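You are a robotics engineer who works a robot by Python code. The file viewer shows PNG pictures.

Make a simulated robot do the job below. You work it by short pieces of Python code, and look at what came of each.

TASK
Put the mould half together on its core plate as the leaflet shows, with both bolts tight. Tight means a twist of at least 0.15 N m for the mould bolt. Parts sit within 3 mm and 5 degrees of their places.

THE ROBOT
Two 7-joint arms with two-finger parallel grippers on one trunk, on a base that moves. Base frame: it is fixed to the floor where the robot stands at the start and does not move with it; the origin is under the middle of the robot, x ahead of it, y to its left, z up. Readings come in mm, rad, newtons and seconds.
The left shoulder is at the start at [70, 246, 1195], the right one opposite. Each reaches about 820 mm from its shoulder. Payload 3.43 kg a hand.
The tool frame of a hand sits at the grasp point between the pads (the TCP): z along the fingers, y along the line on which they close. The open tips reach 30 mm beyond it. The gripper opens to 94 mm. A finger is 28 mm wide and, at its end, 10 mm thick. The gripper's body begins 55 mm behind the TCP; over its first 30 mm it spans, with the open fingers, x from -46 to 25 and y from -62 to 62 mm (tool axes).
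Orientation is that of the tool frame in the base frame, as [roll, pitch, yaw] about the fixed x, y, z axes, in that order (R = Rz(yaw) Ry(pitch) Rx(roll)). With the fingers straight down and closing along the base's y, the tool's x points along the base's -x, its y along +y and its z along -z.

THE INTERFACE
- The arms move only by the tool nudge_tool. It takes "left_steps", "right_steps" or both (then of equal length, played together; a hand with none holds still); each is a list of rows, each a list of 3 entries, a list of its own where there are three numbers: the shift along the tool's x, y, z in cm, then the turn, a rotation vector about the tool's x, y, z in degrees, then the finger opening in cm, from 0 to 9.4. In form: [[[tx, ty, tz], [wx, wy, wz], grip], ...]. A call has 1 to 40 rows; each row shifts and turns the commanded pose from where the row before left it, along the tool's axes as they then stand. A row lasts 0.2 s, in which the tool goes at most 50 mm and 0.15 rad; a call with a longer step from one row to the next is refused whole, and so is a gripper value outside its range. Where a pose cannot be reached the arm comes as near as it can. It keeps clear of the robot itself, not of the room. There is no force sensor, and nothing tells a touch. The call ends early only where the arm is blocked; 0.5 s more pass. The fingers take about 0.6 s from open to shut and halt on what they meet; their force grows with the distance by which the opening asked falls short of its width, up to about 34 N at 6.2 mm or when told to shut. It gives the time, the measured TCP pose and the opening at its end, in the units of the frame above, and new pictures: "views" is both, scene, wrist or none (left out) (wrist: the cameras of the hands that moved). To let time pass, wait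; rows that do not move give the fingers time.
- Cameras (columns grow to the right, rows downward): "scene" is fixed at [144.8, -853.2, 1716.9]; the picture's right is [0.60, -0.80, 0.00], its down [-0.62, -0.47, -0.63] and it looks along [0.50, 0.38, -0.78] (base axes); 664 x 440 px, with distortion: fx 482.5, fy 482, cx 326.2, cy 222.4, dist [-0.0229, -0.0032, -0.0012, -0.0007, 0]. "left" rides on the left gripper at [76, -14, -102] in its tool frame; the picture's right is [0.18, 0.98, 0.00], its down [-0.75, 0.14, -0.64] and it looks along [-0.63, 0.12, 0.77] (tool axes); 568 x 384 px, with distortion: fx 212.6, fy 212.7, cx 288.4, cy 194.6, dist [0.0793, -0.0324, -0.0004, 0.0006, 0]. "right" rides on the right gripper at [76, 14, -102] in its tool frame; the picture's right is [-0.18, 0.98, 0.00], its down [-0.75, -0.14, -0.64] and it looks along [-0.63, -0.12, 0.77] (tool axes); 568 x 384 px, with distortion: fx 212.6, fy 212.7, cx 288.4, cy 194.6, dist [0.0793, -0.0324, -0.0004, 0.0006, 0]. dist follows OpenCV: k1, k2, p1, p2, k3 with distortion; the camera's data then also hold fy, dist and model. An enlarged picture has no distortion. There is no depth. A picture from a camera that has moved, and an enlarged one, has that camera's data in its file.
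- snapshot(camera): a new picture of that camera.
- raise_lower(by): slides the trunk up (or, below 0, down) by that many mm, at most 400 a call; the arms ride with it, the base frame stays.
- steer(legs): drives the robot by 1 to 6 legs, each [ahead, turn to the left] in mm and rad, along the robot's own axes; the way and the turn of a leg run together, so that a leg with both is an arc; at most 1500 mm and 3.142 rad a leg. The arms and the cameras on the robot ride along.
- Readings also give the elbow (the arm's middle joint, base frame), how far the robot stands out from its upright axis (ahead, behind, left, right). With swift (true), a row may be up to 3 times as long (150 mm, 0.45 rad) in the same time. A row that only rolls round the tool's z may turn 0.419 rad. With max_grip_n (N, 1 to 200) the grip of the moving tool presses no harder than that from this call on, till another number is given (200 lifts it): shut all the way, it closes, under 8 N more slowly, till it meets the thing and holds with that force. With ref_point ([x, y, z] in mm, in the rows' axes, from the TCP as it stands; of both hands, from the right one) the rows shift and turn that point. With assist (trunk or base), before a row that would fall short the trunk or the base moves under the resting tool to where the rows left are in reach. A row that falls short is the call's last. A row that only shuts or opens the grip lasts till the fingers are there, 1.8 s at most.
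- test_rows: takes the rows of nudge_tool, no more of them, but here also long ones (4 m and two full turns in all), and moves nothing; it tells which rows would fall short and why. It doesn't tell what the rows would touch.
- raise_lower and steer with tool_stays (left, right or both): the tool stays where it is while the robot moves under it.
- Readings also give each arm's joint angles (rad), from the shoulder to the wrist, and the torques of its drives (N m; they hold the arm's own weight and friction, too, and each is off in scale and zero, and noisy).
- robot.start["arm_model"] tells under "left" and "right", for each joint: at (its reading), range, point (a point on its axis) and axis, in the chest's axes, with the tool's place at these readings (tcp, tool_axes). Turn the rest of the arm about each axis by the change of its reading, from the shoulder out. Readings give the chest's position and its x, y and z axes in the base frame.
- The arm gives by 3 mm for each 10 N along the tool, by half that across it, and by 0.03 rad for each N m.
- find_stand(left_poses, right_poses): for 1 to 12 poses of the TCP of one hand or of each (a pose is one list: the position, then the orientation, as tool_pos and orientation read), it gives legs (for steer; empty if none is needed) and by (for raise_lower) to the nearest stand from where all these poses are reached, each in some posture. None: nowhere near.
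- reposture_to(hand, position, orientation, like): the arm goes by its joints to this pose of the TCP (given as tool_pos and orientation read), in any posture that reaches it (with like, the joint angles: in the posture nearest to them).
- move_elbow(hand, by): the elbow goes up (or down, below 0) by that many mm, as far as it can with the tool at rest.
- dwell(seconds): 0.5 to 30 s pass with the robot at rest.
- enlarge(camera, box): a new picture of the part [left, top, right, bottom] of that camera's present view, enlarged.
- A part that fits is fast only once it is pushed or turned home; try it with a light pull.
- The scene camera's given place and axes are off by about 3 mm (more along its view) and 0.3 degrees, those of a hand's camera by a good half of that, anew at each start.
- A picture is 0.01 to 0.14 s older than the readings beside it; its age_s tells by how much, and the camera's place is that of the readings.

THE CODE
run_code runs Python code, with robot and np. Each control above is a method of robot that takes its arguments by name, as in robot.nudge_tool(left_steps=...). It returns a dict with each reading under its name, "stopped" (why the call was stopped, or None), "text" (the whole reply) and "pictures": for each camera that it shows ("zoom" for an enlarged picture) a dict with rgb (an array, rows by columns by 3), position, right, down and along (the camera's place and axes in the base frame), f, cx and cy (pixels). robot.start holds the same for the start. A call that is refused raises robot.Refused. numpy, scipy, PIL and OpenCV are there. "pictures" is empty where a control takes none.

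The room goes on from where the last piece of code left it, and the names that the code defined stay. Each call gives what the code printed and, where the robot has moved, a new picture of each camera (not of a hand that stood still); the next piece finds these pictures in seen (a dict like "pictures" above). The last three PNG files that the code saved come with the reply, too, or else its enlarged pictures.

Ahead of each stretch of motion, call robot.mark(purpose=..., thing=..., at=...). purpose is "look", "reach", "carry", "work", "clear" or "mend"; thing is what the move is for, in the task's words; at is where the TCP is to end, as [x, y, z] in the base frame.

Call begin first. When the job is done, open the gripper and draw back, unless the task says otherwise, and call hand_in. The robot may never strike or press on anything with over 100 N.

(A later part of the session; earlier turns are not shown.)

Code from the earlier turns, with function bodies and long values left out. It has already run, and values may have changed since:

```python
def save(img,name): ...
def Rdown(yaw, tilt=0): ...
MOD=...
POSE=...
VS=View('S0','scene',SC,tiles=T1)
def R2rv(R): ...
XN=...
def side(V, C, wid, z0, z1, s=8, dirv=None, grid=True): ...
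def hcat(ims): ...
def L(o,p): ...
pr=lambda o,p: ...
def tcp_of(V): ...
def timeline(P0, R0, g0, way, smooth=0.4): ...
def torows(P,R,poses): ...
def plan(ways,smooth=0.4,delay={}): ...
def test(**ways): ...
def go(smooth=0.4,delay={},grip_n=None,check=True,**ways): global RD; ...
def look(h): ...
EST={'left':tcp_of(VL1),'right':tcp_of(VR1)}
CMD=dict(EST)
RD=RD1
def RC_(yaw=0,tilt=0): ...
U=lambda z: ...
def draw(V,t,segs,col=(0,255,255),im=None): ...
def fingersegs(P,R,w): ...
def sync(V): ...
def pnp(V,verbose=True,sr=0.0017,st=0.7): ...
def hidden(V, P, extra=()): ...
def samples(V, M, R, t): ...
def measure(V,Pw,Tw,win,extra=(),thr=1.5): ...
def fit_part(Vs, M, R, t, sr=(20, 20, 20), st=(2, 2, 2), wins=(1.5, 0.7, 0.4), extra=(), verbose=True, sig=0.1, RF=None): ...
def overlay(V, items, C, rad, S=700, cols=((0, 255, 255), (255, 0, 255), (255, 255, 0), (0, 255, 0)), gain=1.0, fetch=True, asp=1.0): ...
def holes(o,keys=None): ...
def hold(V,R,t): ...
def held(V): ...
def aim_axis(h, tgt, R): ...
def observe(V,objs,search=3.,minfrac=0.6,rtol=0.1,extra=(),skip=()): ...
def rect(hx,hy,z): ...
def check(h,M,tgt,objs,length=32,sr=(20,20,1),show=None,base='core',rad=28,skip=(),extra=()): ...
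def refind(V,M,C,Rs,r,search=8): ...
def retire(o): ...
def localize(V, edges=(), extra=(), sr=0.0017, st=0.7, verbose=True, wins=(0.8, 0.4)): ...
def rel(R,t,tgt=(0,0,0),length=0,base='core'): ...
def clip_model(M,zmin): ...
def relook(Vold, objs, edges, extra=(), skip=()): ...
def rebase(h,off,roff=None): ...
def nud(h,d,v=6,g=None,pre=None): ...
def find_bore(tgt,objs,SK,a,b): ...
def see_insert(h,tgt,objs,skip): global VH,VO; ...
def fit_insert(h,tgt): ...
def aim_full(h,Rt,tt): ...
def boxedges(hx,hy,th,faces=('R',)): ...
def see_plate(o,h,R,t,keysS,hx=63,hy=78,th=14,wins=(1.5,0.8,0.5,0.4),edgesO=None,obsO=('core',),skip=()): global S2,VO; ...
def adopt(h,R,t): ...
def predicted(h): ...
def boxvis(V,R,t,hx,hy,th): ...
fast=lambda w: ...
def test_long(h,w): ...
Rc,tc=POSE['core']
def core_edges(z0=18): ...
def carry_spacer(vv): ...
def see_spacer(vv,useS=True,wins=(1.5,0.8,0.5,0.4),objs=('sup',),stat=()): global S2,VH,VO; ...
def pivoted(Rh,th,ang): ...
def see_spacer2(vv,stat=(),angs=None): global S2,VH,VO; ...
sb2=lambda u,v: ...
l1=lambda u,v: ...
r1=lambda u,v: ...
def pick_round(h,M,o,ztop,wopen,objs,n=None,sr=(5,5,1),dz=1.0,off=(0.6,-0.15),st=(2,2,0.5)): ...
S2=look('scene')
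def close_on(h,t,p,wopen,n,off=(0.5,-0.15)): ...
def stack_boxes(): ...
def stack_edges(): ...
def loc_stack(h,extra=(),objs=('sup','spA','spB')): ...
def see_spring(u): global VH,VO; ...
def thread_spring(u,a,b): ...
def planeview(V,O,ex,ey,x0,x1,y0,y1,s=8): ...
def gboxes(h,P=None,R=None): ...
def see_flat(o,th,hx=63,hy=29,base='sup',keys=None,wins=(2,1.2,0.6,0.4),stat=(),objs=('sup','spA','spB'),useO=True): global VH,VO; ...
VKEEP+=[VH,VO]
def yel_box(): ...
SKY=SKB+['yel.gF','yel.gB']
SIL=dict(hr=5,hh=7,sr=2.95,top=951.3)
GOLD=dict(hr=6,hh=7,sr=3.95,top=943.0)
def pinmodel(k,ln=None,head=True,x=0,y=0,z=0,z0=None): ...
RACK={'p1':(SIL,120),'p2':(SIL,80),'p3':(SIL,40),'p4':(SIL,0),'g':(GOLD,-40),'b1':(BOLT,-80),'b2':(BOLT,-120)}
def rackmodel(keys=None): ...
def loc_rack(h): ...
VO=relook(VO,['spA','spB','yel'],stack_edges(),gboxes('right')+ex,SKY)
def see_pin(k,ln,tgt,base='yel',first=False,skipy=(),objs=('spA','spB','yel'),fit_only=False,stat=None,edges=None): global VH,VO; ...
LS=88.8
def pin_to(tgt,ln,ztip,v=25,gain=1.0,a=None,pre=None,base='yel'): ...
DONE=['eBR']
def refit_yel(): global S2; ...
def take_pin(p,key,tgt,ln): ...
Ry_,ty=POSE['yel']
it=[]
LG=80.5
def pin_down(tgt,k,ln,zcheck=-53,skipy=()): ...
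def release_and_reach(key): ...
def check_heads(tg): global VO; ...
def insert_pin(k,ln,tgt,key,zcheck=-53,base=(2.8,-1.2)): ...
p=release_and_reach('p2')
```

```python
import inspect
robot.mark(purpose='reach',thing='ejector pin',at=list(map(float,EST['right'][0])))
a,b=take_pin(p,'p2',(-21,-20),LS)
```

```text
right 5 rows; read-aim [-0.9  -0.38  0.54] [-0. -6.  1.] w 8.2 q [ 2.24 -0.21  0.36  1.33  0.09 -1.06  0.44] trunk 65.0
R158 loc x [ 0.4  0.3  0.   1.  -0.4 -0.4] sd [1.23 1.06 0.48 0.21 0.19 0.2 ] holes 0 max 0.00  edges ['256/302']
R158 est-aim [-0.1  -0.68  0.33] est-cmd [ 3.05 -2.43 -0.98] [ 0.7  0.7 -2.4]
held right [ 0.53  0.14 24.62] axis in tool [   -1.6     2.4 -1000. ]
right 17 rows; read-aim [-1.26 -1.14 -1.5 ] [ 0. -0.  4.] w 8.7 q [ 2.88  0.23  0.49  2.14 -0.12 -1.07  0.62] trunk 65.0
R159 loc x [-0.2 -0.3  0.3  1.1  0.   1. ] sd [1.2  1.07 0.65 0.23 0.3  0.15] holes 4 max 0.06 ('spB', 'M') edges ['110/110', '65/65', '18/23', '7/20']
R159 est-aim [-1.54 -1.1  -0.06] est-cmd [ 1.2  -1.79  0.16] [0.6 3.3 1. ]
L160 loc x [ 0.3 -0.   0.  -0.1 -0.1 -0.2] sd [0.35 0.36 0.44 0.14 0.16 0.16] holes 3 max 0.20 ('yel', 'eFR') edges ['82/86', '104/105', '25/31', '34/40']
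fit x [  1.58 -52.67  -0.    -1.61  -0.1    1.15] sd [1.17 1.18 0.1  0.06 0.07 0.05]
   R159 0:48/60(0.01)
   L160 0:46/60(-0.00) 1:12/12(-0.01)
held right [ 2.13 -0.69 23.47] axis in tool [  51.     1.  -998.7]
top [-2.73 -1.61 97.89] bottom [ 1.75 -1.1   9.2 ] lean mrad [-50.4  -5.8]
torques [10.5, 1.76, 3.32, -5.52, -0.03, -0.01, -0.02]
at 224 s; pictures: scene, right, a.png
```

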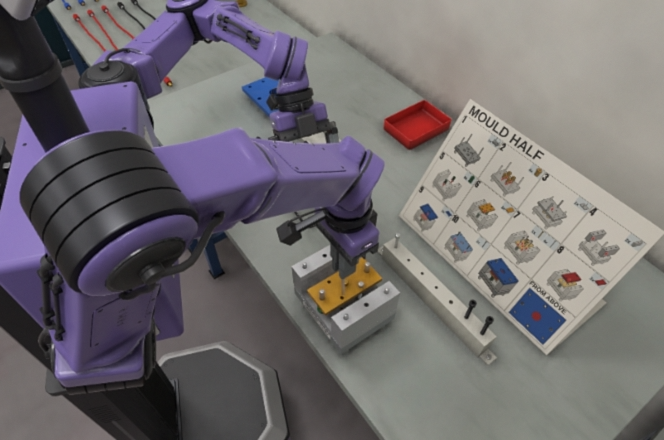

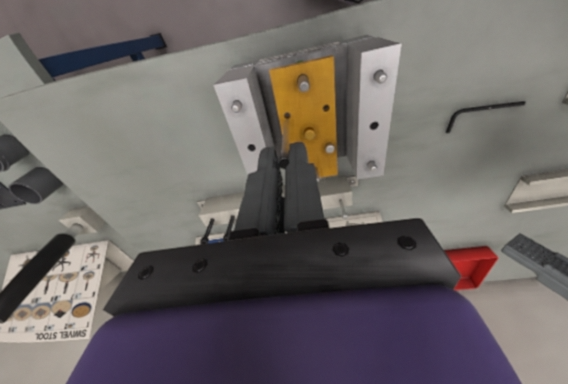

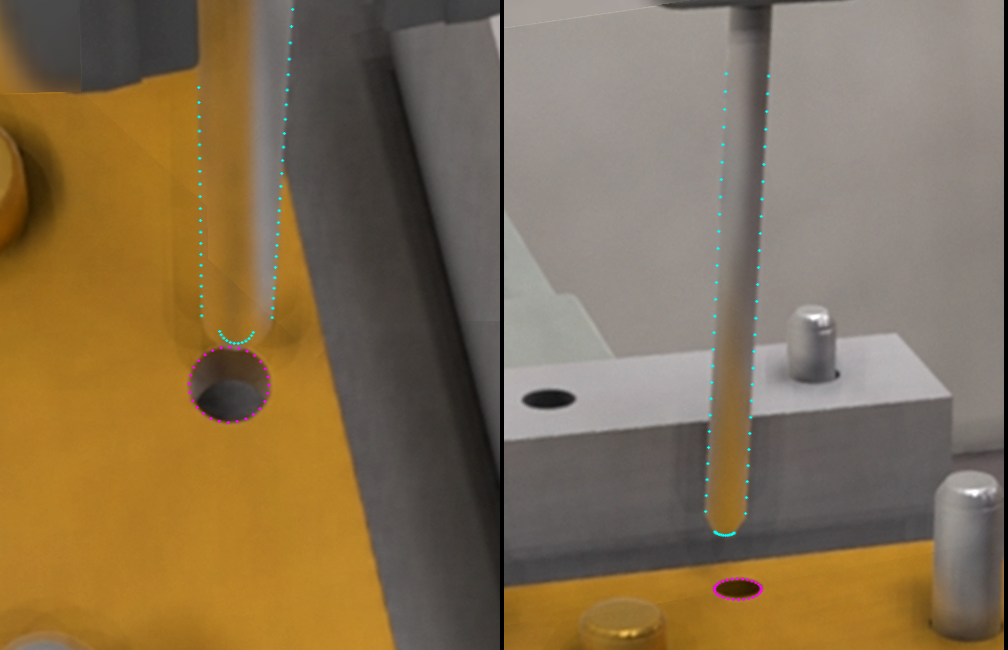

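```python
a=insert_pin(SIL,LS,(-21,-20),'eFR')
```

```text
right 8 rows; read-aim [ 0.74 -0.19  0.59] [-1. -4. -2.] w 8.7 q [ 2.82  0.2   0.49  2.1  -0.1  -1.09  0.62] trunk 65.0
R161 loc x [ 0.7 -0.2 -0.8  0.4 -0.   0.9] sd [1.27 1.09 0.67 0.24 0.29 0.15] holes 3 max 0.07 ('yel', 'eFL') edges ['110/110', '64/64', '17/24', '4/20']
R161 est-aim [1.04 0.21 0.42] est-cmd [ 2.2  -1.57  0.57] [0.3 0.6 0.1]
L162 loc x [-0.2 -0.1 -0.1 -0.  -0.   0.2] sd [0.35 0.36 0.44 0.14 0.15 0.16] holes 2 max 0.05 ('spA', 'M') edges ['82/86', '103/106', '21/29', '32/40']
fit x [-0.15  0.91 -0.    0.01  0.04  0.  ] sd [1.14 1.11 0.1  0.06 0.06 0.3 ]
   R161 0:49/60(0.00)
   L162 0:54/60(-0.01)
held right [ 2.13 -0.65 23.47] axis in tool [  50.1    1.2 -998.7]
top [ 0.46  0.16 85.21] bottom [ 0.47  0.46 -3.59] lean mrad [-0.2 -3.5]
torques [11.18, 2.04, 3.4, -5.79, 0.02, 0.04, -0.07]
right 12 rows; read-aim [ 1.07  0.63 -0.21] [-3. -0. -1.] w 8.7 q [ 2.72  0.14  0.46  2.12 -0.19 -0.92  0.59] trunk 65.0
R163 loc x [ 0.5  1.  -0.3 -0.7  0.   0.9] sd [1.24 1.06 0.61 0.19 0.22 0.12] holes 3 max 0.26 ('yel', 'eFL') edges ['89/89', '64/64', '18/22', '5/20']
R163 est-aim [0.4  0.43 0.47] est-cmd [ 2.56 -1.13  1.04] [-1.5  0.1  1. ]
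L164 loc x [ 0.1  0.  -0.  -0.  -0.2  0. ] sd [0.36 0.37 0.45 0.14 0.16 0.16] holes 2 max 0.05 ('spA', 'M') edges ['82/84', '84/85', '17/22', '32/40']
fit x [-1.57  2.21 -0.   -0.2  -0.06  0.  ] sd [3.85 3.75 0.1  0.1  0.11 0.3 ]
   R163 0:12/30(0.00)
   L164 0:20/30(-0.01)
held right [ 2.33 -0.71 23.48] axis in tool [  47.9    2.7 -998.8]
top [ 0.12  0.7  36.27] bottom [ -0.12   0.71 -52.53] lean mrad [ 2.7 -0. ]
torques [10.85, 1.64, 3.72, -4.9, 0.33, 0.2, -0.01]
right 7 rows; read-aim [-0.53 -0.01 -0.11] [ 1. -0. -1.] w 8.7 q [ 2.66  0.1   0.44  2.13 -0.23 -0.83  0.58] trunk 65.0
R165 loc x [ 0.1  1.3 -0.1  0.3 -0.1  1. ] sd [1.25 1.08 0.59 0.16 0.19 0.11] holes 3 max 0.30 ('yel', 'eFL') edges ['73/73', '59/59', '8/16', '3/18']
R165 est-aim [-0.16  0.08  0.5 ] est-cmd [ 2.4  -1.08  1.54] [-0.5 -0.7  0.8]
top [-0.13  0.63  8.7 ] bottom [ -0.33   0.74 -80.1 ] lean mrad [ 2.3 -1.2]
torques [10.35, 1.59, 3.61, -4.53, 0.24, 0.43, -0.04]
at 230 s; pictures: scene, right, a.png
```

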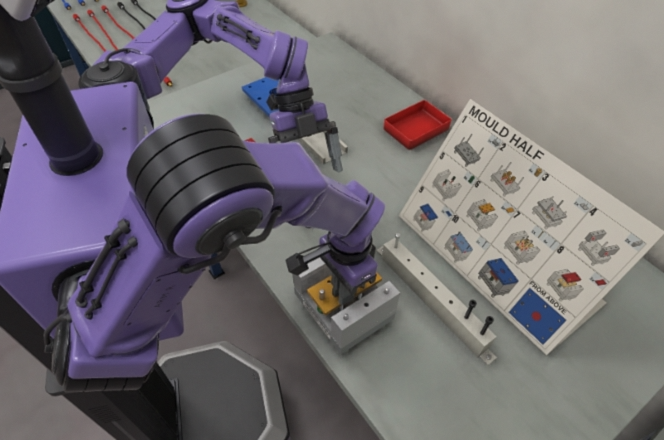

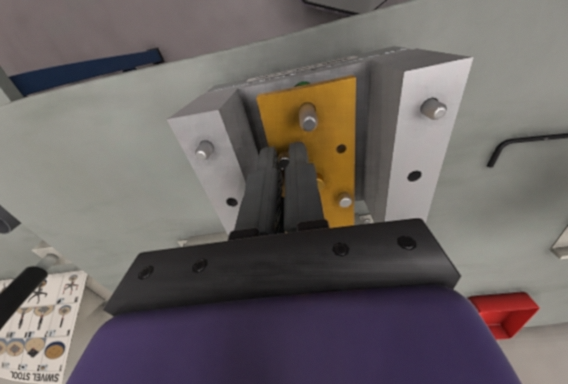

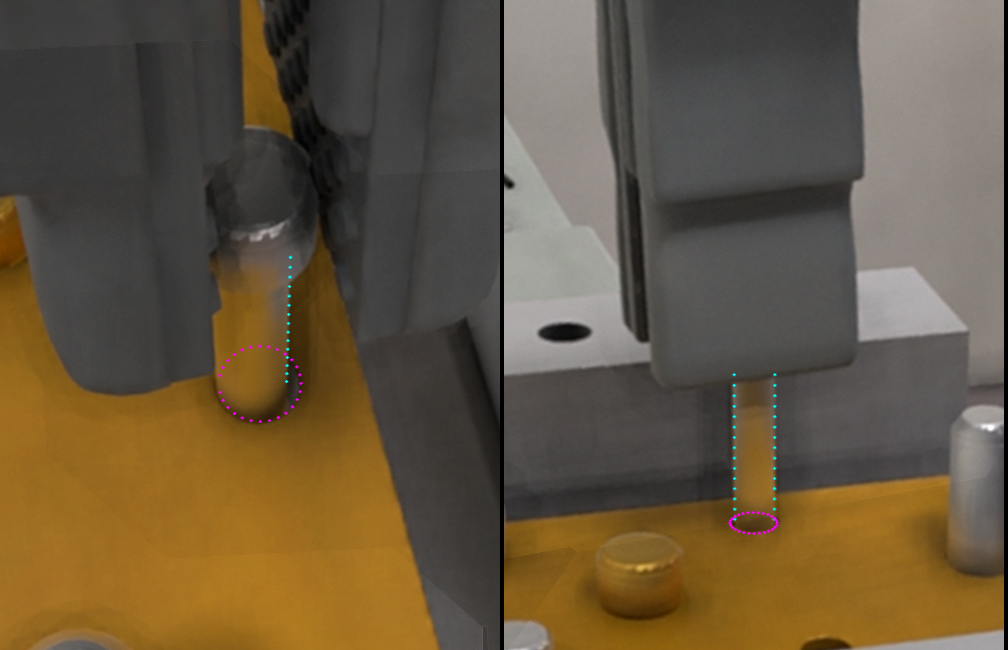

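```python
robot.mark(purpose='clear',thing='ejector pin',at=list(map(float,EST['right'][0]+U(60))))
p=release_and_reach('p1');check_heads(DONE);refit_yel()
```

```text
right 3 rows; read-aim [-0.56  0.01 -1.31] [-4.  2.  1.] w 17.5 q [ 2.66  0.1   0.44  2.13 -0.24 -0.82  0.58] trunk 65.0
right 13 rows; read-aim [ 2.38 -2.1   1.44] [ 1. -0. -5.] w 21.5 q [ 2.19 -0.2   0.5   1.29 -0.07 -1.11  0.62] trunk 65.0
R166 loc x [-0.2  0.9 -0.6  0.3  0.  -0.1] sd [1.32 1.2  0.62 0.24 0.17 0.28] holes 0 max 0.00  edges ['191/211']
R166 est-aim [ 2.57 -1.4   0.81] est-cmd [ 4.3  -1.26 -0.26] [-0.4  2.9 -0.9]
head in tool [ 3.17 -0.11 24.51]
L167 loc x [-0.1  0.1 -0.1  0.2  0.2 -0.1] sd [0.35 0.37 0.44 0.14 0.16 0.16] holes 3 max 0.22 ('yel', 'eFL') edges ['82/83', '106/108', '21/30', '32/40']
eBR head top [ 21.5  -20.02   7.95]
eBL head top [21.35 19.97  8.36]
c head top [ 0.83 -0.06  8.5 ]
eFR head top [-20.79 -20.02   7.99]
yellow moved [ 0.38  0.2  -0.  ] [ 0.  -0.  -1.5] now vs support [ 0.27 -0.12 41.04]
at 235 s; pictures: scene, right, b.png
```

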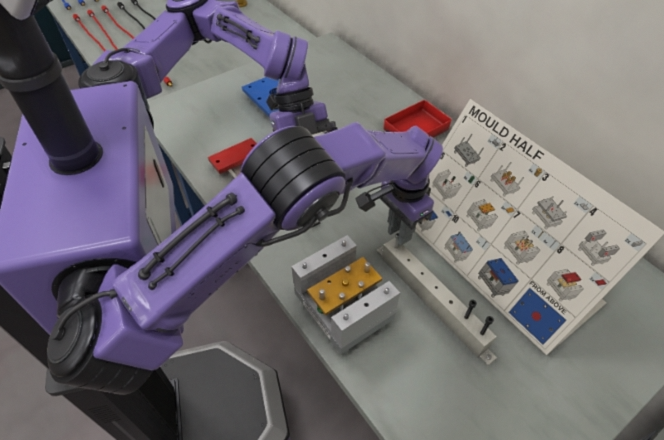

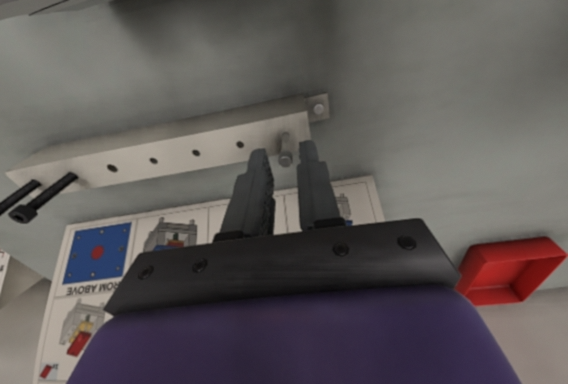

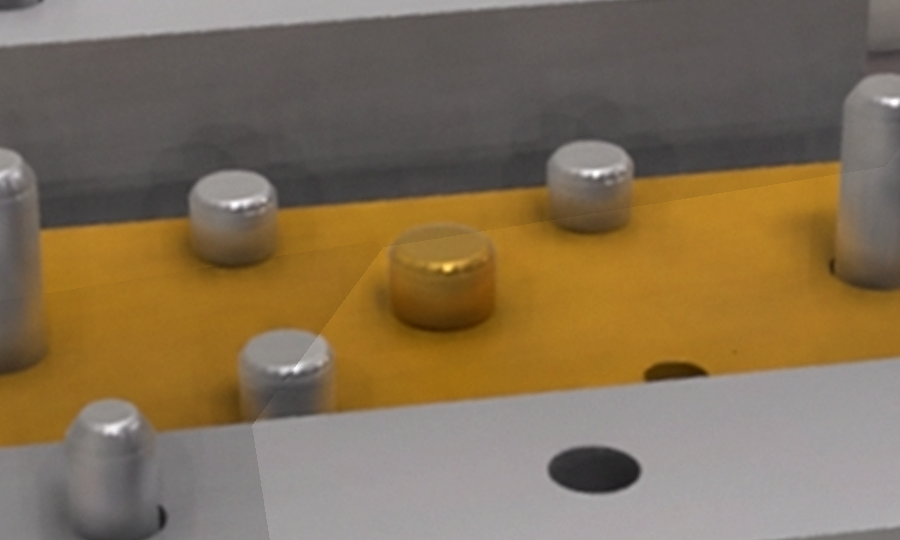

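```python
a,b=take_pin(p,'p1',(-21,20),LS)
```

```text
right 5 rows; read-aim [1.39 0.27 0.84] [-2. -5. -0.] w 8.2 q [ 2.21 -0.19  0.5   1.32 -0.07 -1.1   0.62] trunk 65.0
R169 loc x [ 0.4  0.3 -0.2  0.1  0.4  0.3] sd [1.3  1.2  0.91 0.26 0.23 0.3 ] holes 0 max 0.00  edges ['146/169']
R169 est-aim [0.41 0.46 0.8 ] est-cmd [ 4.71 -0.8   0.54] [-2.2 -1.5 -1. ]
held right [ 0.66 -1.11 25.09] axis in tool [   -4.7     0.4 -1000. ]
right 17 rows; read-aim [1.61 0.41 0.25] [-1.  1.  4.] w 8.2 q [ 2.77  0.29  0.68  2.12 -0.26 -1.14  0.89] trunk 65.0
R170 loc x [ 0.6  0.5 -0.5  0.5  0.1 -0. ] sd [1.1  0.98 0.58 0.23 0.25 0.16] holes 3 max 0.14 ('yel', 'eFL') edges ['110/110', '107/107', '25/31', '7/20']
R170 est-aim [ 1.53 -0.12  0.06] est-cmd [ 4.27 -0.82  0.28] [-0.7  5.2  2.1]
L171 loc x [-0.1 -0.1 -0.   0.   0.   0. ] sd [0.35 0.37 0.44 0.14 0.16 0.16] holes 2 max 0.07 ('spA', 'M') edges ['82/84', '103/105', '21/30', '32/40']
fit x [ -1.23 -45.51   0.    -2.09   0.12   1.09] sd [1.16 1.21 0.1  0.06 0.07 0.06]
   R170 0:45/60(0.00)
   L171 0:47/60(-0.01) 1:12/12(-0.01)
held right [ 2.75 -0.47 24.  ] axis in tool [  40.8    1.8 -999.2]
top [-0.64  0.46 97.96] bottom [3.08 0.56 9.23] lean mrad [-41.9  -1.1]
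torques [10.65, 1.44, 4.25, -5.17, -0.03, 0.07, -0.06]
at 240 s; pictures: scene, right, a.png
```

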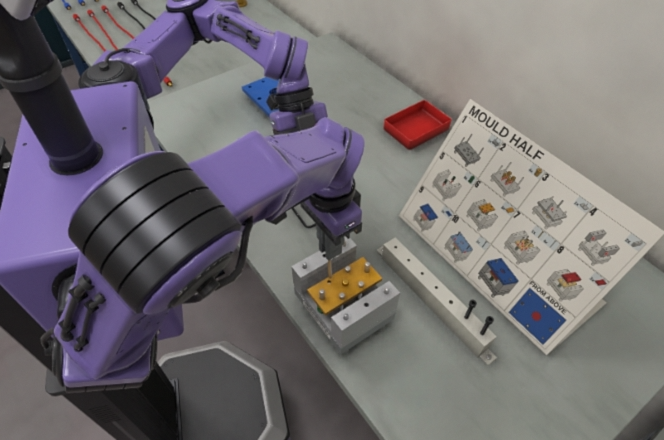

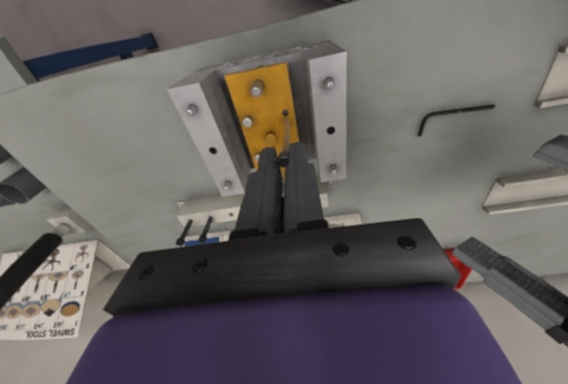

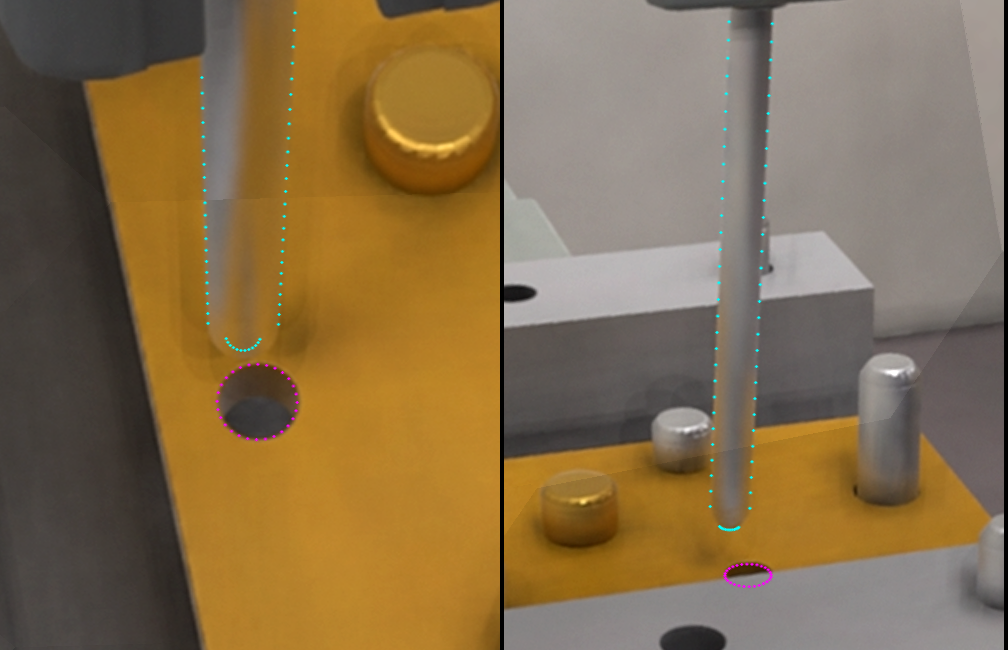

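```python
a=insert_pin(SIL,LS,(-21,20),'eFL',base=(3.1,-1.1))
```

```text
right 7 rows; read-aim [-1.23 -0.32  1.18] [ 2. -7. -2.] w 8.2 q [ 2.72  0.28  0.67  2.1  -0.24 -1.14  0.87] trunk 65.0
R172 loc x [ 1.5  0.7 -0.2 -0.   0.1 -0.1] sd [1.12 0.99 0.58 0.23 0.24 0.16] holes 2 max 0.08 ('spB', 'M') edges ['109/110', '105/105', '19/30', '9/20']
R172 est-aim [-1.35 -0.34  1.45] est-cmd [ 2.86 -1.16  1.72] [3.  0.5 1.2]
L173 loc x [-0.  -0.1 -0.1 -0.1 -0.   0. ] sd [0.35 0.36 0.44 0.14 0.15 0.16] holes 2 max 0.05 ('spA', 'M') edges ['83/83', '104/105', '23/31', '33/40']
fit x [-0.1  -1.71 -0.   -0.04  0.    0.  ] sd [1.16 1.4  0.1  0.06 0.07 0.3 ]
   R172 0:46/60(0.00)
   L173 0:36/60(0.01)
held right [ 2.79 -0.46 24.  ] axis in tool [  42.5    1.9 -999.1]
top [-0.72 -0.37 86.24] bottom [-0.42  0.34 -2.56] lean mrad [-3.4 -8. ]
torques [10.32, 1.6, 4.0, -5.47, 0.02, 0.03, -0.12]
Traceback (most recent call last):
  File "code105", line 1, in <module>
    a=insert_pin(SIL,LS,(-21,20),'eFL',base=(3.1,-1.1))
  File "code99", line 6, in insert_pin
    assert b[2]<-2.8 and np.hypot(*b[:2])<1.1,'not entered'
           ^^^^^^^^^^^^^^^^^^^^^^^^^^^^^^^^^^
AssertionError: not entered
at 241 s; pictures: scene, right, a.png
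```

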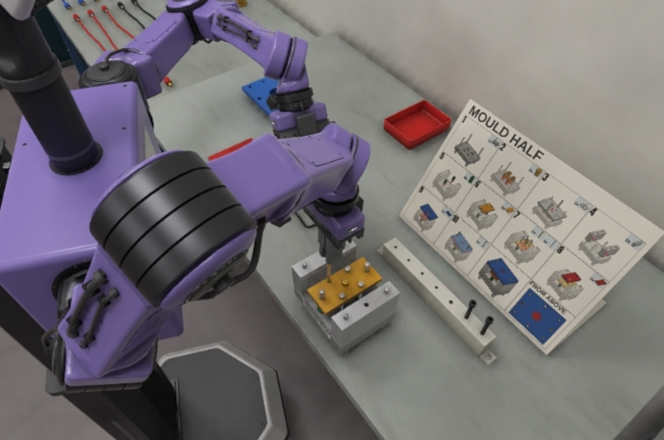

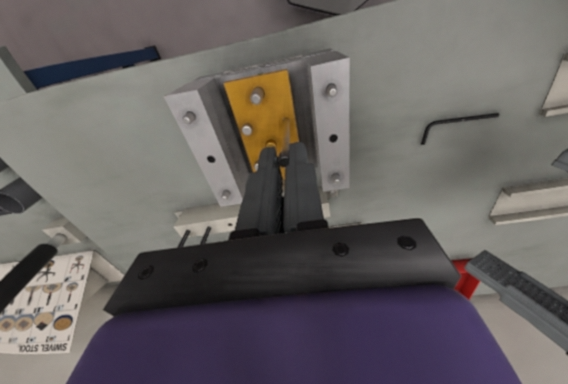

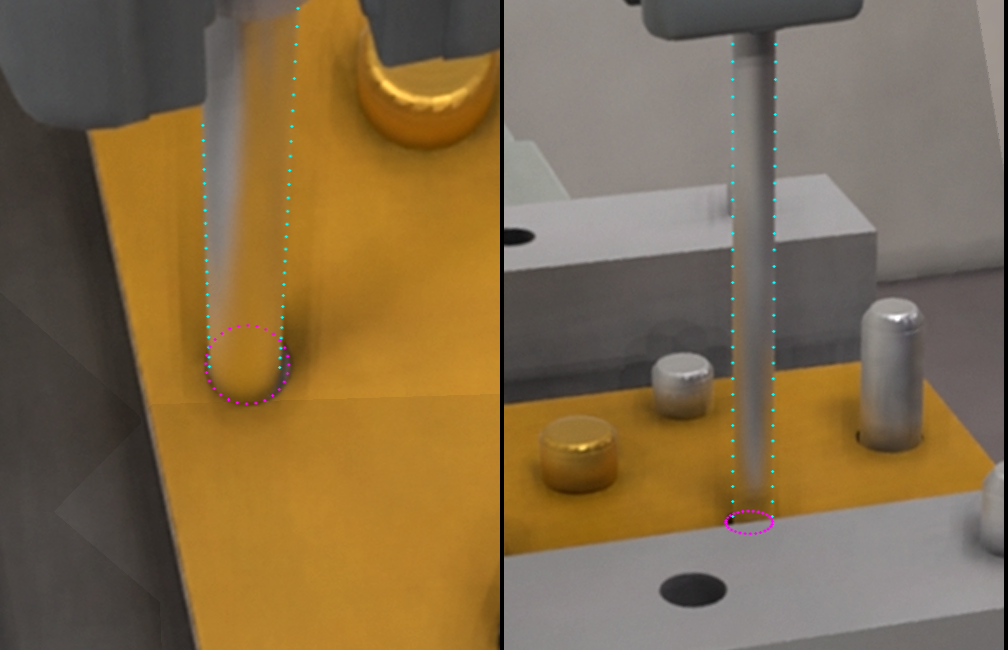

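```python
sk=['yel.'+d for d in DONE+['eFL']]
a,b=pin_down((-21,20),SIL,LS,-53,skipy=sk); assert a[2]<SIL['hh']+2
DONE.append('eFL')
```

```text
right 13 rows; read-aim [-0.41  1.03 -1.61] [-4.  2. -1.] w 8.2 q [ 2.63  0.2   0.63  2.12 -0.35 -0.98  0.86] trunk 65.0
R174 loc x [-0.1  0.4 -0.1  0.3 -0.4  0.4] sd [1.22 1.05 0.61 0.2  0.19 0.14] holes 2 max 0.06 ('spB', 'M') edges ['89/89', '89/89', '23/30', '10/20']
R174 est-aim [-0.1   0.34 -0.9 ] est-cmd [ 2.73 -0.67  0.82] [-0.3  1.8  1.3]
L175 loc x [ 0.1  0.   0.  -0.  -0.1 -0. ] sd [0.36 0.38 0.45 0.15 0.16 0.17] holes 2 max 0.05 ('spB', 'M') edges ['82/83', '68/69', '20/23', '27/32']
fit x [-0.17  0.05  0.    0.01 -0.26  0.  ] sd [4.17 4.1  0.1  0.11 0.11 0.3 ]
   R174 0:11/28(0.00)
   L175 0:20/28(-0.00)
held right [ 2.77 -0.72 23.99] axis in tool [  42.5    2.1 -999.1]
top [-0.59 -0.   34.9 ] bottom [ -0.74  -0.06 -53.9 ] lean mrad [1.8 0.7]
torques [10.74, 2.09, 3.96, -4.76, 0.09, -0.08, -0.13]
right 7 rows; read-aim [-0.17  0.04  1.3 ] [-1.  1. -1.] w 8.2 q [ 2.57  0.17  0.61  2.12 -0.42 -0.9   0.87] trunk 65.0
R176 loc x [ 0.8 -0.1  1.2 -0.2 -0.3  0.4] sd [1.28 1.06 0.58 0.17 0.17 0.14] holes 2 max 0.05 ('spB', 'M') edges ['73/73', '73/73', '10/15', '8/20']
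R176 est-aim [-0.34 -0.37  0.86] est-cmd [ 2.34 -1.04  1.68] [0.9 2.1 0.7]
top [-0.67 -0.35  9.06] bottom [ -0.89  -0.31 -79.74] lean mrad [ 2.5 -0.4]
torques [10.46, 1.62, 3.75, -3.96, -0.06, 0.08, -0.02]
at 246 s; pictures: scene, right, a.png
```

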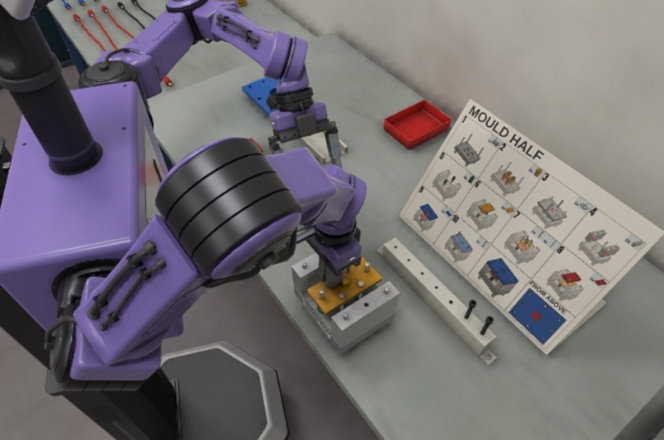

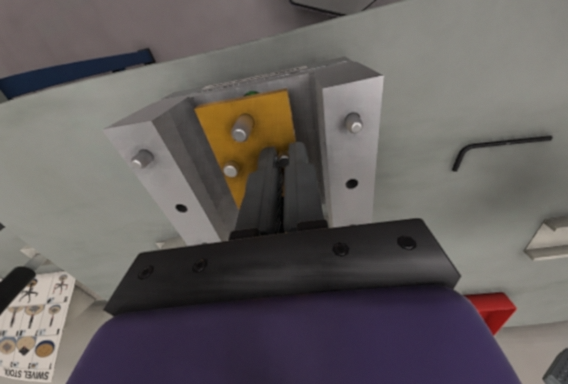

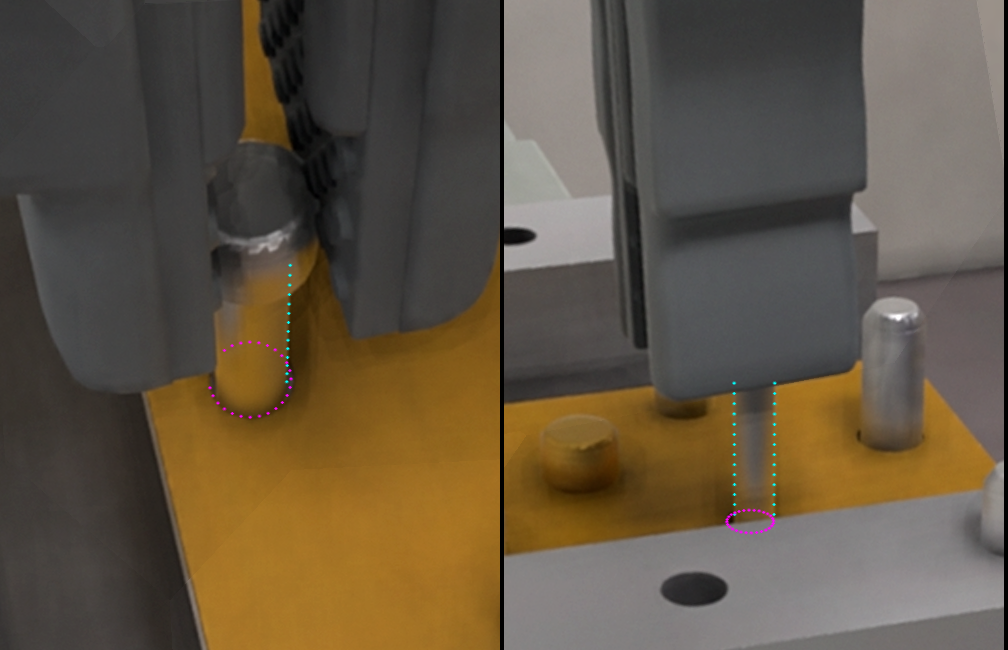

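```python
r1=robot.enlarge(camera='scene',box=[405,180,525,270])
r2=robot.enlarge(camera='scene',box=[465,235,595,350])
r3=robot.enlarge(camera='scene',box=[520,225,620,315])
```

```text
at 246 s; pictures: 1829_zoom.png, 1830_zoom.png, 1831_zoom.png
```

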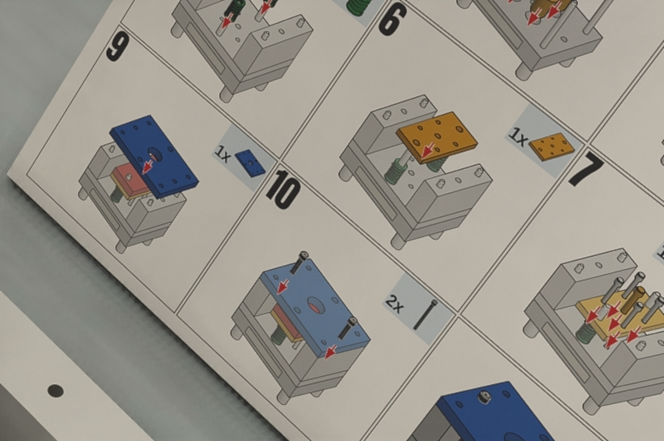

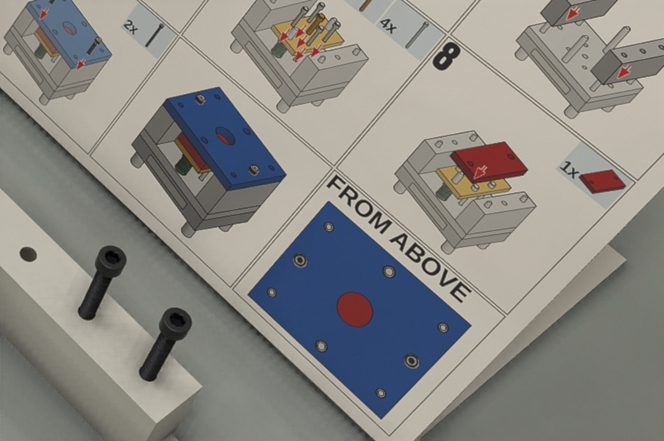

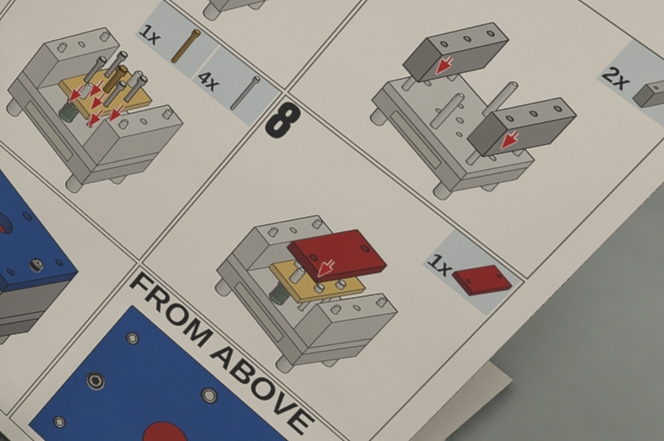

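```python
import linecache
Rr,tr=POSE['red']
print(RD['trunk travel left (down, up)'],RD['left_joint angles'],RD['left_elbow'],RD['chest position'])
for yaw,tilt in((0,0),(0,-10),(0,-15),(180,0)):
    Rg=Rr@Rdown(yaw,tilt); Pg=tr-Rg[:,2]*19
    print('=====',yaw,tilt)
    try: test_long('left',[(Pg+U(70),Rg),(Pg,Rg),(Pg+U(60),Rg),(L('core',(0,200,150)),RC_(yaw,tilt)),(L('core',(0,0,130)),RC_(yaw,tilt)),(L('core',(0,0,88)),None)])
    except Exception as e: print(e)
S2=look('scene')
save(overlay(S2,[(holes('red')+boxvis(S2,Rr,tr,63,29,14),Rr,tr)],tr,110,900),'a.png')
```

```text
[-775.0, 65.0] [1.566, 1.103, 1.768, 2.297, -0.927, -1.429, 0.195] [773.8, -24.8, 1201.4] [288.5, -267.0, 1194.1]
===== 0 0
left hand would fall short: row 1, 2, 3, 4, 5, 6 (row 1: joint 4 at its end (1 is at the shoulder); short by 231.0 mm and 1.274 rad; the last pose is in reach with the trunk moved by -300.0 mm; with assist the robot looks for a place from which the rows are in reach)
===== 0 -10
left hand would fall short: row 1, 5, 6 (row 1: joint 4 at its end (1 is at the shoulder); short by 189.0 mm and 1.065 rad; the last pose is in reach with the trunk moved by -300.0 mm; with assist the robot looks for a place from which the rows are in reach)
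===== 0 -15
left hand would fall short: row 5, 6 (row 5: the arm would meet the other arm; short by 107.0 mm and 0.0 rad; the last pose is in reach with the trunk moved by -300.0 mm; with assist the robot looks for a place from which the rows are in reach)
===== 180 0
left hand would fall short: row 1, 2, 3, 4, 5, 6 (row 1: joint 4 at its end (1 is at the shoulder); short by 90.0 mm and 0.401 rad; the last pose is in reach with the trunk moved by -300.0 mm; with assist the robot looks for a place from which the rows are in reach)
at 246 s; pictures: scene, a.png
```

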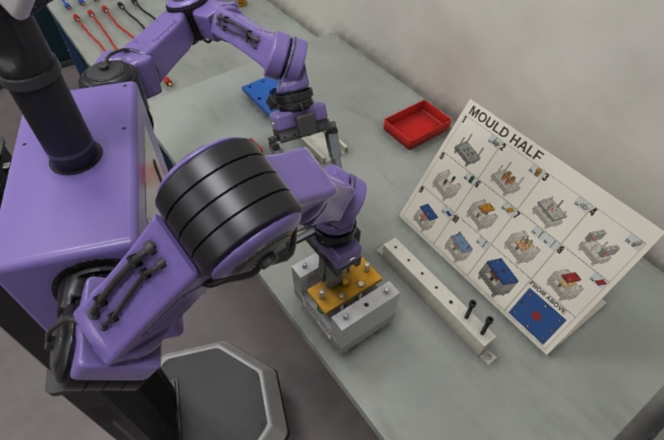

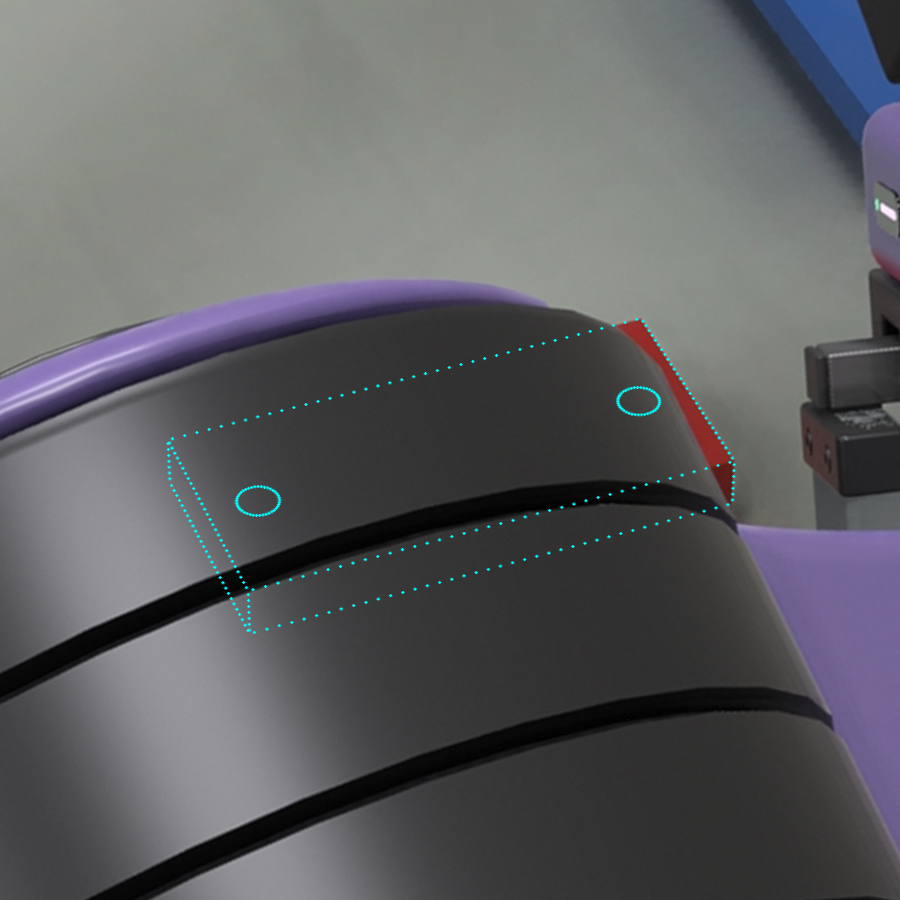

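```python
save(overlay(VS,[(holes('red')+boxvis(VS,Rr,tr,63,29,14),Rr,tr)],tr,110,900,fetch=False),'a.png')
Rg=Rr@Rdown(0,-15); Pg=tr-Rg[:,2]*22.4+Rr@np.array([2,0,0])
print('tool axes in core frame',(Rc.T@Rg).round(2),'Pg',Rr.T@(Pg-tr))
Ro=RC_(78,36); camo=L('core',(-62,-295,150)); Po=camo-Ro@XN['right'][1]
P0,R0=EST['right']
wr=[(P0+U(12),R0,17,70),(P0+U(62),R0,24,160),(L('core',(-20,-90,150)),RC_(45,18),60,200),(Po,Ro,94,200)]
wl=[(L('core',(75,360,140)),RC_(-50,5),82,220),(Pg+U(60),Rg,72,200),(Pg+U(12),None,72,120),(Pg,None,72,50)]
test(left=wl,right=wr)
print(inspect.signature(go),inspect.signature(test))
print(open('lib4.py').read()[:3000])
```

```text
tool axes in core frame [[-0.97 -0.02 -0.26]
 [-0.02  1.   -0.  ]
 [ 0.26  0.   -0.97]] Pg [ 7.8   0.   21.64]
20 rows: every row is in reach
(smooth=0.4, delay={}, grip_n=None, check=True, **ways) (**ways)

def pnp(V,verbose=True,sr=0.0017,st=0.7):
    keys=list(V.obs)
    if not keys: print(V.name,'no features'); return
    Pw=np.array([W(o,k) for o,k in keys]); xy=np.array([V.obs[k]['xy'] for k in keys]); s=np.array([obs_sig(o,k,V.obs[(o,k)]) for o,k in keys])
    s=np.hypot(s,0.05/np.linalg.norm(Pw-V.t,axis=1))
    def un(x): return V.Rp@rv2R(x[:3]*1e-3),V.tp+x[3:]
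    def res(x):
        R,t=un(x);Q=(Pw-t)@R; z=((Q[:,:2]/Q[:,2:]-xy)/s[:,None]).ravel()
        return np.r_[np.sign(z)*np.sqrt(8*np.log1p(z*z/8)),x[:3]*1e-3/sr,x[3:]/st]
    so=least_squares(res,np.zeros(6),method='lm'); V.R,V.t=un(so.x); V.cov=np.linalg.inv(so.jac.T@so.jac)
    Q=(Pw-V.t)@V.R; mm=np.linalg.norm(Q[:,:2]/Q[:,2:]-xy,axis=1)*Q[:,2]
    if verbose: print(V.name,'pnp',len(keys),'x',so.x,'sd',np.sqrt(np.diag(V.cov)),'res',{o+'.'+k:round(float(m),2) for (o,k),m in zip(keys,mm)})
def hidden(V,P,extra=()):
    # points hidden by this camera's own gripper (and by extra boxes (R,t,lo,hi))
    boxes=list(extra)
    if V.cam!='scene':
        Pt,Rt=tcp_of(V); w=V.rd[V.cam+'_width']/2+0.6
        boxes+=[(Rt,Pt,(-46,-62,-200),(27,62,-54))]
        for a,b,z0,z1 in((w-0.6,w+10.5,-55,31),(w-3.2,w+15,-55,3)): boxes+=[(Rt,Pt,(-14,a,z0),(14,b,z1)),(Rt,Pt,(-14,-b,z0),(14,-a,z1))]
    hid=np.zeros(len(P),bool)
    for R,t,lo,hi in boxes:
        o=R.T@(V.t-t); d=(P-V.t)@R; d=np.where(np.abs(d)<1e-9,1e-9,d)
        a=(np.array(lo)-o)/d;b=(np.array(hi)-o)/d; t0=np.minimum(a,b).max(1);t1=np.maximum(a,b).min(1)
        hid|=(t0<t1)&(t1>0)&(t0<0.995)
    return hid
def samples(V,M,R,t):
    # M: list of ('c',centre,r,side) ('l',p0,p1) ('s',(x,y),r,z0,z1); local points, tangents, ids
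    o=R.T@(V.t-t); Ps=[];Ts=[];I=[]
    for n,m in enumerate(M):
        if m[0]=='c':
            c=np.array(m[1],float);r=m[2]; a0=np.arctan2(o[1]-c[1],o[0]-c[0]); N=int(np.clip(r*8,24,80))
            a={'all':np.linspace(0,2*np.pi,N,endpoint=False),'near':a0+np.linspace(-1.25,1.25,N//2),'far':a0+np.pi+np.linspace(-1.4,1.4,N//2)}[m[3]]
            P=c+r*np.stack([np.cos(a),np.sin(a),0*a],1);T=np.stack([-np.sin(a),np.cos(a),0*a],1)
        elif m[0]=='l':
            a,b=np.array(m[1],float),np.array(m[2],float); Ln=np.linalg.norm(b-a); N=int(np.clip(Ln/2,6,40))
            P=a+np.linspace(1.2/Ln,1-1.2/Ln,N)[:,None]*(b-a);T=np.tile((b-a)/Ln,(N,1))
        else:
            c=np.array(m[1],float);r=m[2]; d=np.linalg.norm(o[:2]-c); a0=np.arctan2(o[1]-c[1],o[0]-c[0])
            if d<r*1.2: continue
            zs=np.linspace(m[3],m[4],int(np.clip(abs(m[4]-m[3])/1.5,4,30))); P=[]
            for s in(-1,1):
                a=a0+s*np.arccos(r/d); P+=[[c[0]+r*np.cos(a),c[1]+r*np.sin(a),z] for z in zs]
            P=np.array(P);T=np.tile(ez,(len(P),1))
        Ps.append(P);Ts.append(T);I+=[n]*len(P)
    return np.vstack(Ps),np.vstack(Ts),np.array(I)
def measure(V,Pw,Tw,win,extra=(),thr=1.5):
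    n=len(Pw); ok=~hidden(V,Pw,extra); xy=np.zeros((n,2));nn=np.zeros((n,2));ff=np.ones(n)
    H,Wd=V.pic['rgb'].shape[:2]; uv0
at 246 s; pictures: scene, a.png
```

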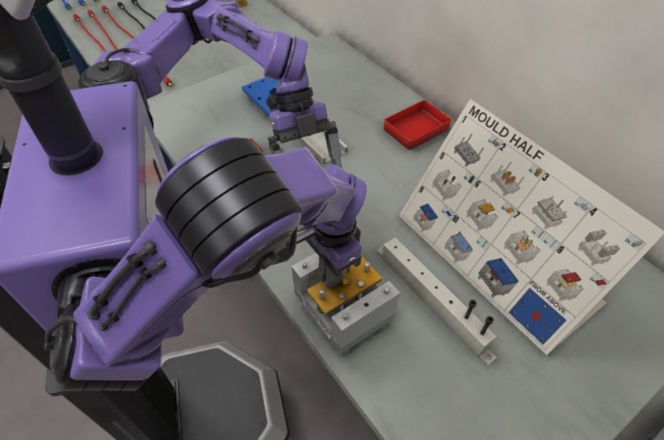

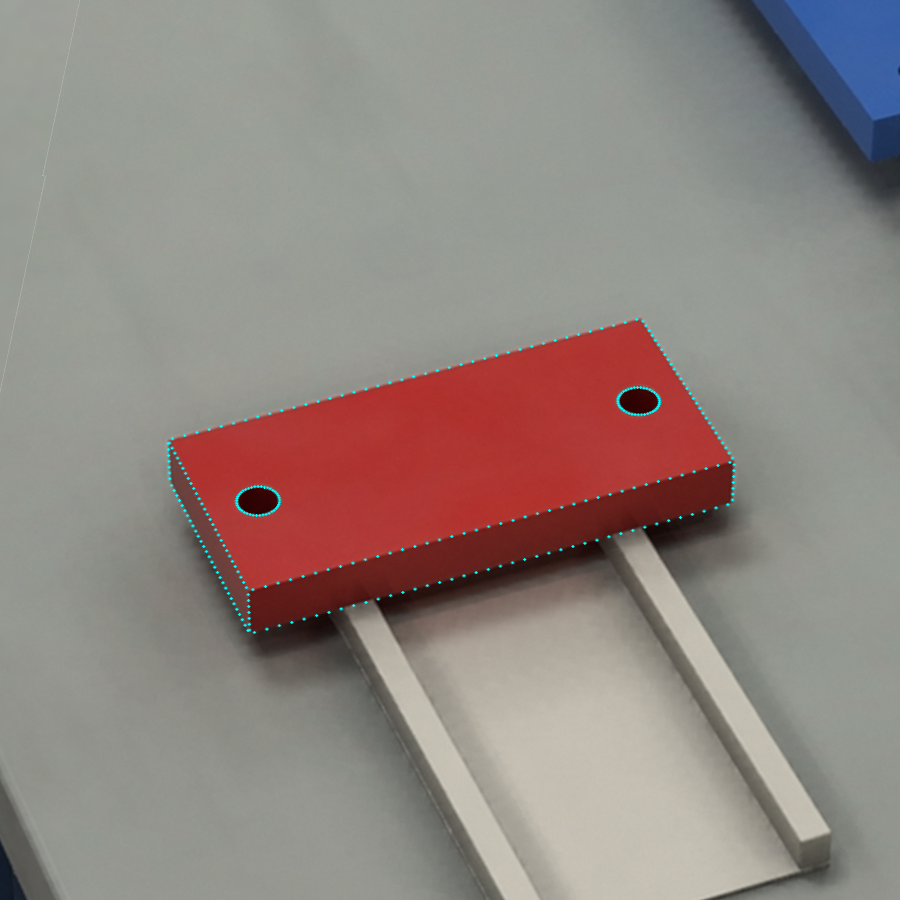

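```python
VKEEP+=[VO]; VOl=VO
robot.mark(purpose='clear',thing='ejector pin',at=list(map(float,Po)))
P0,R0=EST['right']
go(right=[(P0,R0,17,20,0.3)],smooth=0.2)
rebase('right',(1.8,-0.4,-0.0),(-1,3,3)); P0,R0=EST['right']
Pg=tr-Rg[:,2]*23+Rr@np.array([-0.5,0,0])
wr=[(P0+U(12),R0,17,70),(P0+U(62),R0,24,160),(L('core',(-20,-90,150)),RC_(45,18),60,200),(Po,Ro,94,200)]
wl=[(L('core',(75,360,140)),RC_(-50,5),82,220),(Pg+U(60),Rg,72,200),(Pg+U(12),None,72,120),(Pg,None,72,50)]
robot.mark(purpose='reach',thing='ejector plate',at=list(map(float,Pg)))
go(left=wl,right=wr)
V=look('left');it=observe(V,['red'],4);localize(V,[(rect(63,29,0),Rr,tr,0.1)],wins=(2,1.2,0.6,0.4));sync(V)
P,Rt=EST['left'];print('aim in tool',Rt.T@(Pg-P),'rot',R2rv(Rt.T@Rg)*1000)
SKD=SKY+['yel.'+d for d in DONE]
VO=look('right');ex=stack_boxes()+yel_box();observe(VO,['spA','spB'],3,skip=SKD,extra=ex);localize(VO,stack_edges(),ex,wins=(2,1.2,0.6,0.4));sync(VO)
save(overlay(V,[(holes('red')+rect(63,29,0),Rr,tr)],tr,80,800),'a.png')
Ry_,ty=POSE['yel']; it=[]
for key in DONE:
    k=GOLD if key=='c' else SIL; pp=MOD['yel'][key][0]; M=pinmodel(k)[1:]
    R,t=fit_part(VO,M,Ry_,L('yel',(pp[0],pp[1],8)),sr=(.1,.1,.1),st=(0.5,0.3,2),wins=(1.5,1,0.6),verbose=False,extra=stack_boxes()); print(key,'head top',Ry_.T@(t-ty)); it.append((M,R,t))
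save(overlay(VO,[],L('core',(0,0,50)),90,1000,asp=0.7,gain=1.3),'b.png')
```

```text
right 3 rows; read-aim [ 0.66 -0.69 -0.77] [-3.  1.  1.] w 17.2 q [ 2.57  0.17  0.61  2.12 -0.42 -0.9   0.87] trunk 65.0
left 20 rows; read-aim [-0.07 -1.6  -1.73] [ 2.  2. -2.] w 73.2 q [ 1.54  1.85  1.23  2.31 -1.07 -1.77  1.37] trunk 65.0
right 20 rows; read-aim [ 2.54 -0.74 -0.95] [-2. -3. -2.] w 91.6 q [ 2.37  1.24  0.6   1.88 -0.37 -1.37 -1.05] trunk 65.0
L178 loc x [-0.2  0.2 -0.1  0.2  0.   1. ] sd [1.55 1.48 1.13 0.23 0.23 0.22] holes 1 max 0.03 ('red', 'gF') edges ['95/95']
L178 est-aim [ 0.24 -1.7  -0.58] est-cmd [ 2.82 -2.12  0.46] [3.5 1.9 1.7]
aim in tool [ 0.86  1.54 -0.37] rot [ 1.45 -2.52 -1.73]
R179 loc x [ 0.8  1.1  0.2 -0.3 -0.2  0.3] sd [0.56 0.77 0.72 0.26 0.25 0.2 ] holes 2 max 0.07 ('spA', 'M') edges ['84/91', '87/89', '31/32', '33/36']
R179 est-aim [ 1.16 -1.21 -0.73] est-cmd [ 3.6  -1.79 -0.34] [-3.4  0.5  1.7]
eBR head top [ 21.19 -20.01   8.4 ]
eBL head top [21.07 19.97  8.25]
c head top [ 0.61 -0.04  8.35]
eFR head top [-21.03 -19.99   8.53]
eFL head top [-21.32  20.     8.23]
at 251 s; pictures: scene, right, left, a.png, b.png
```

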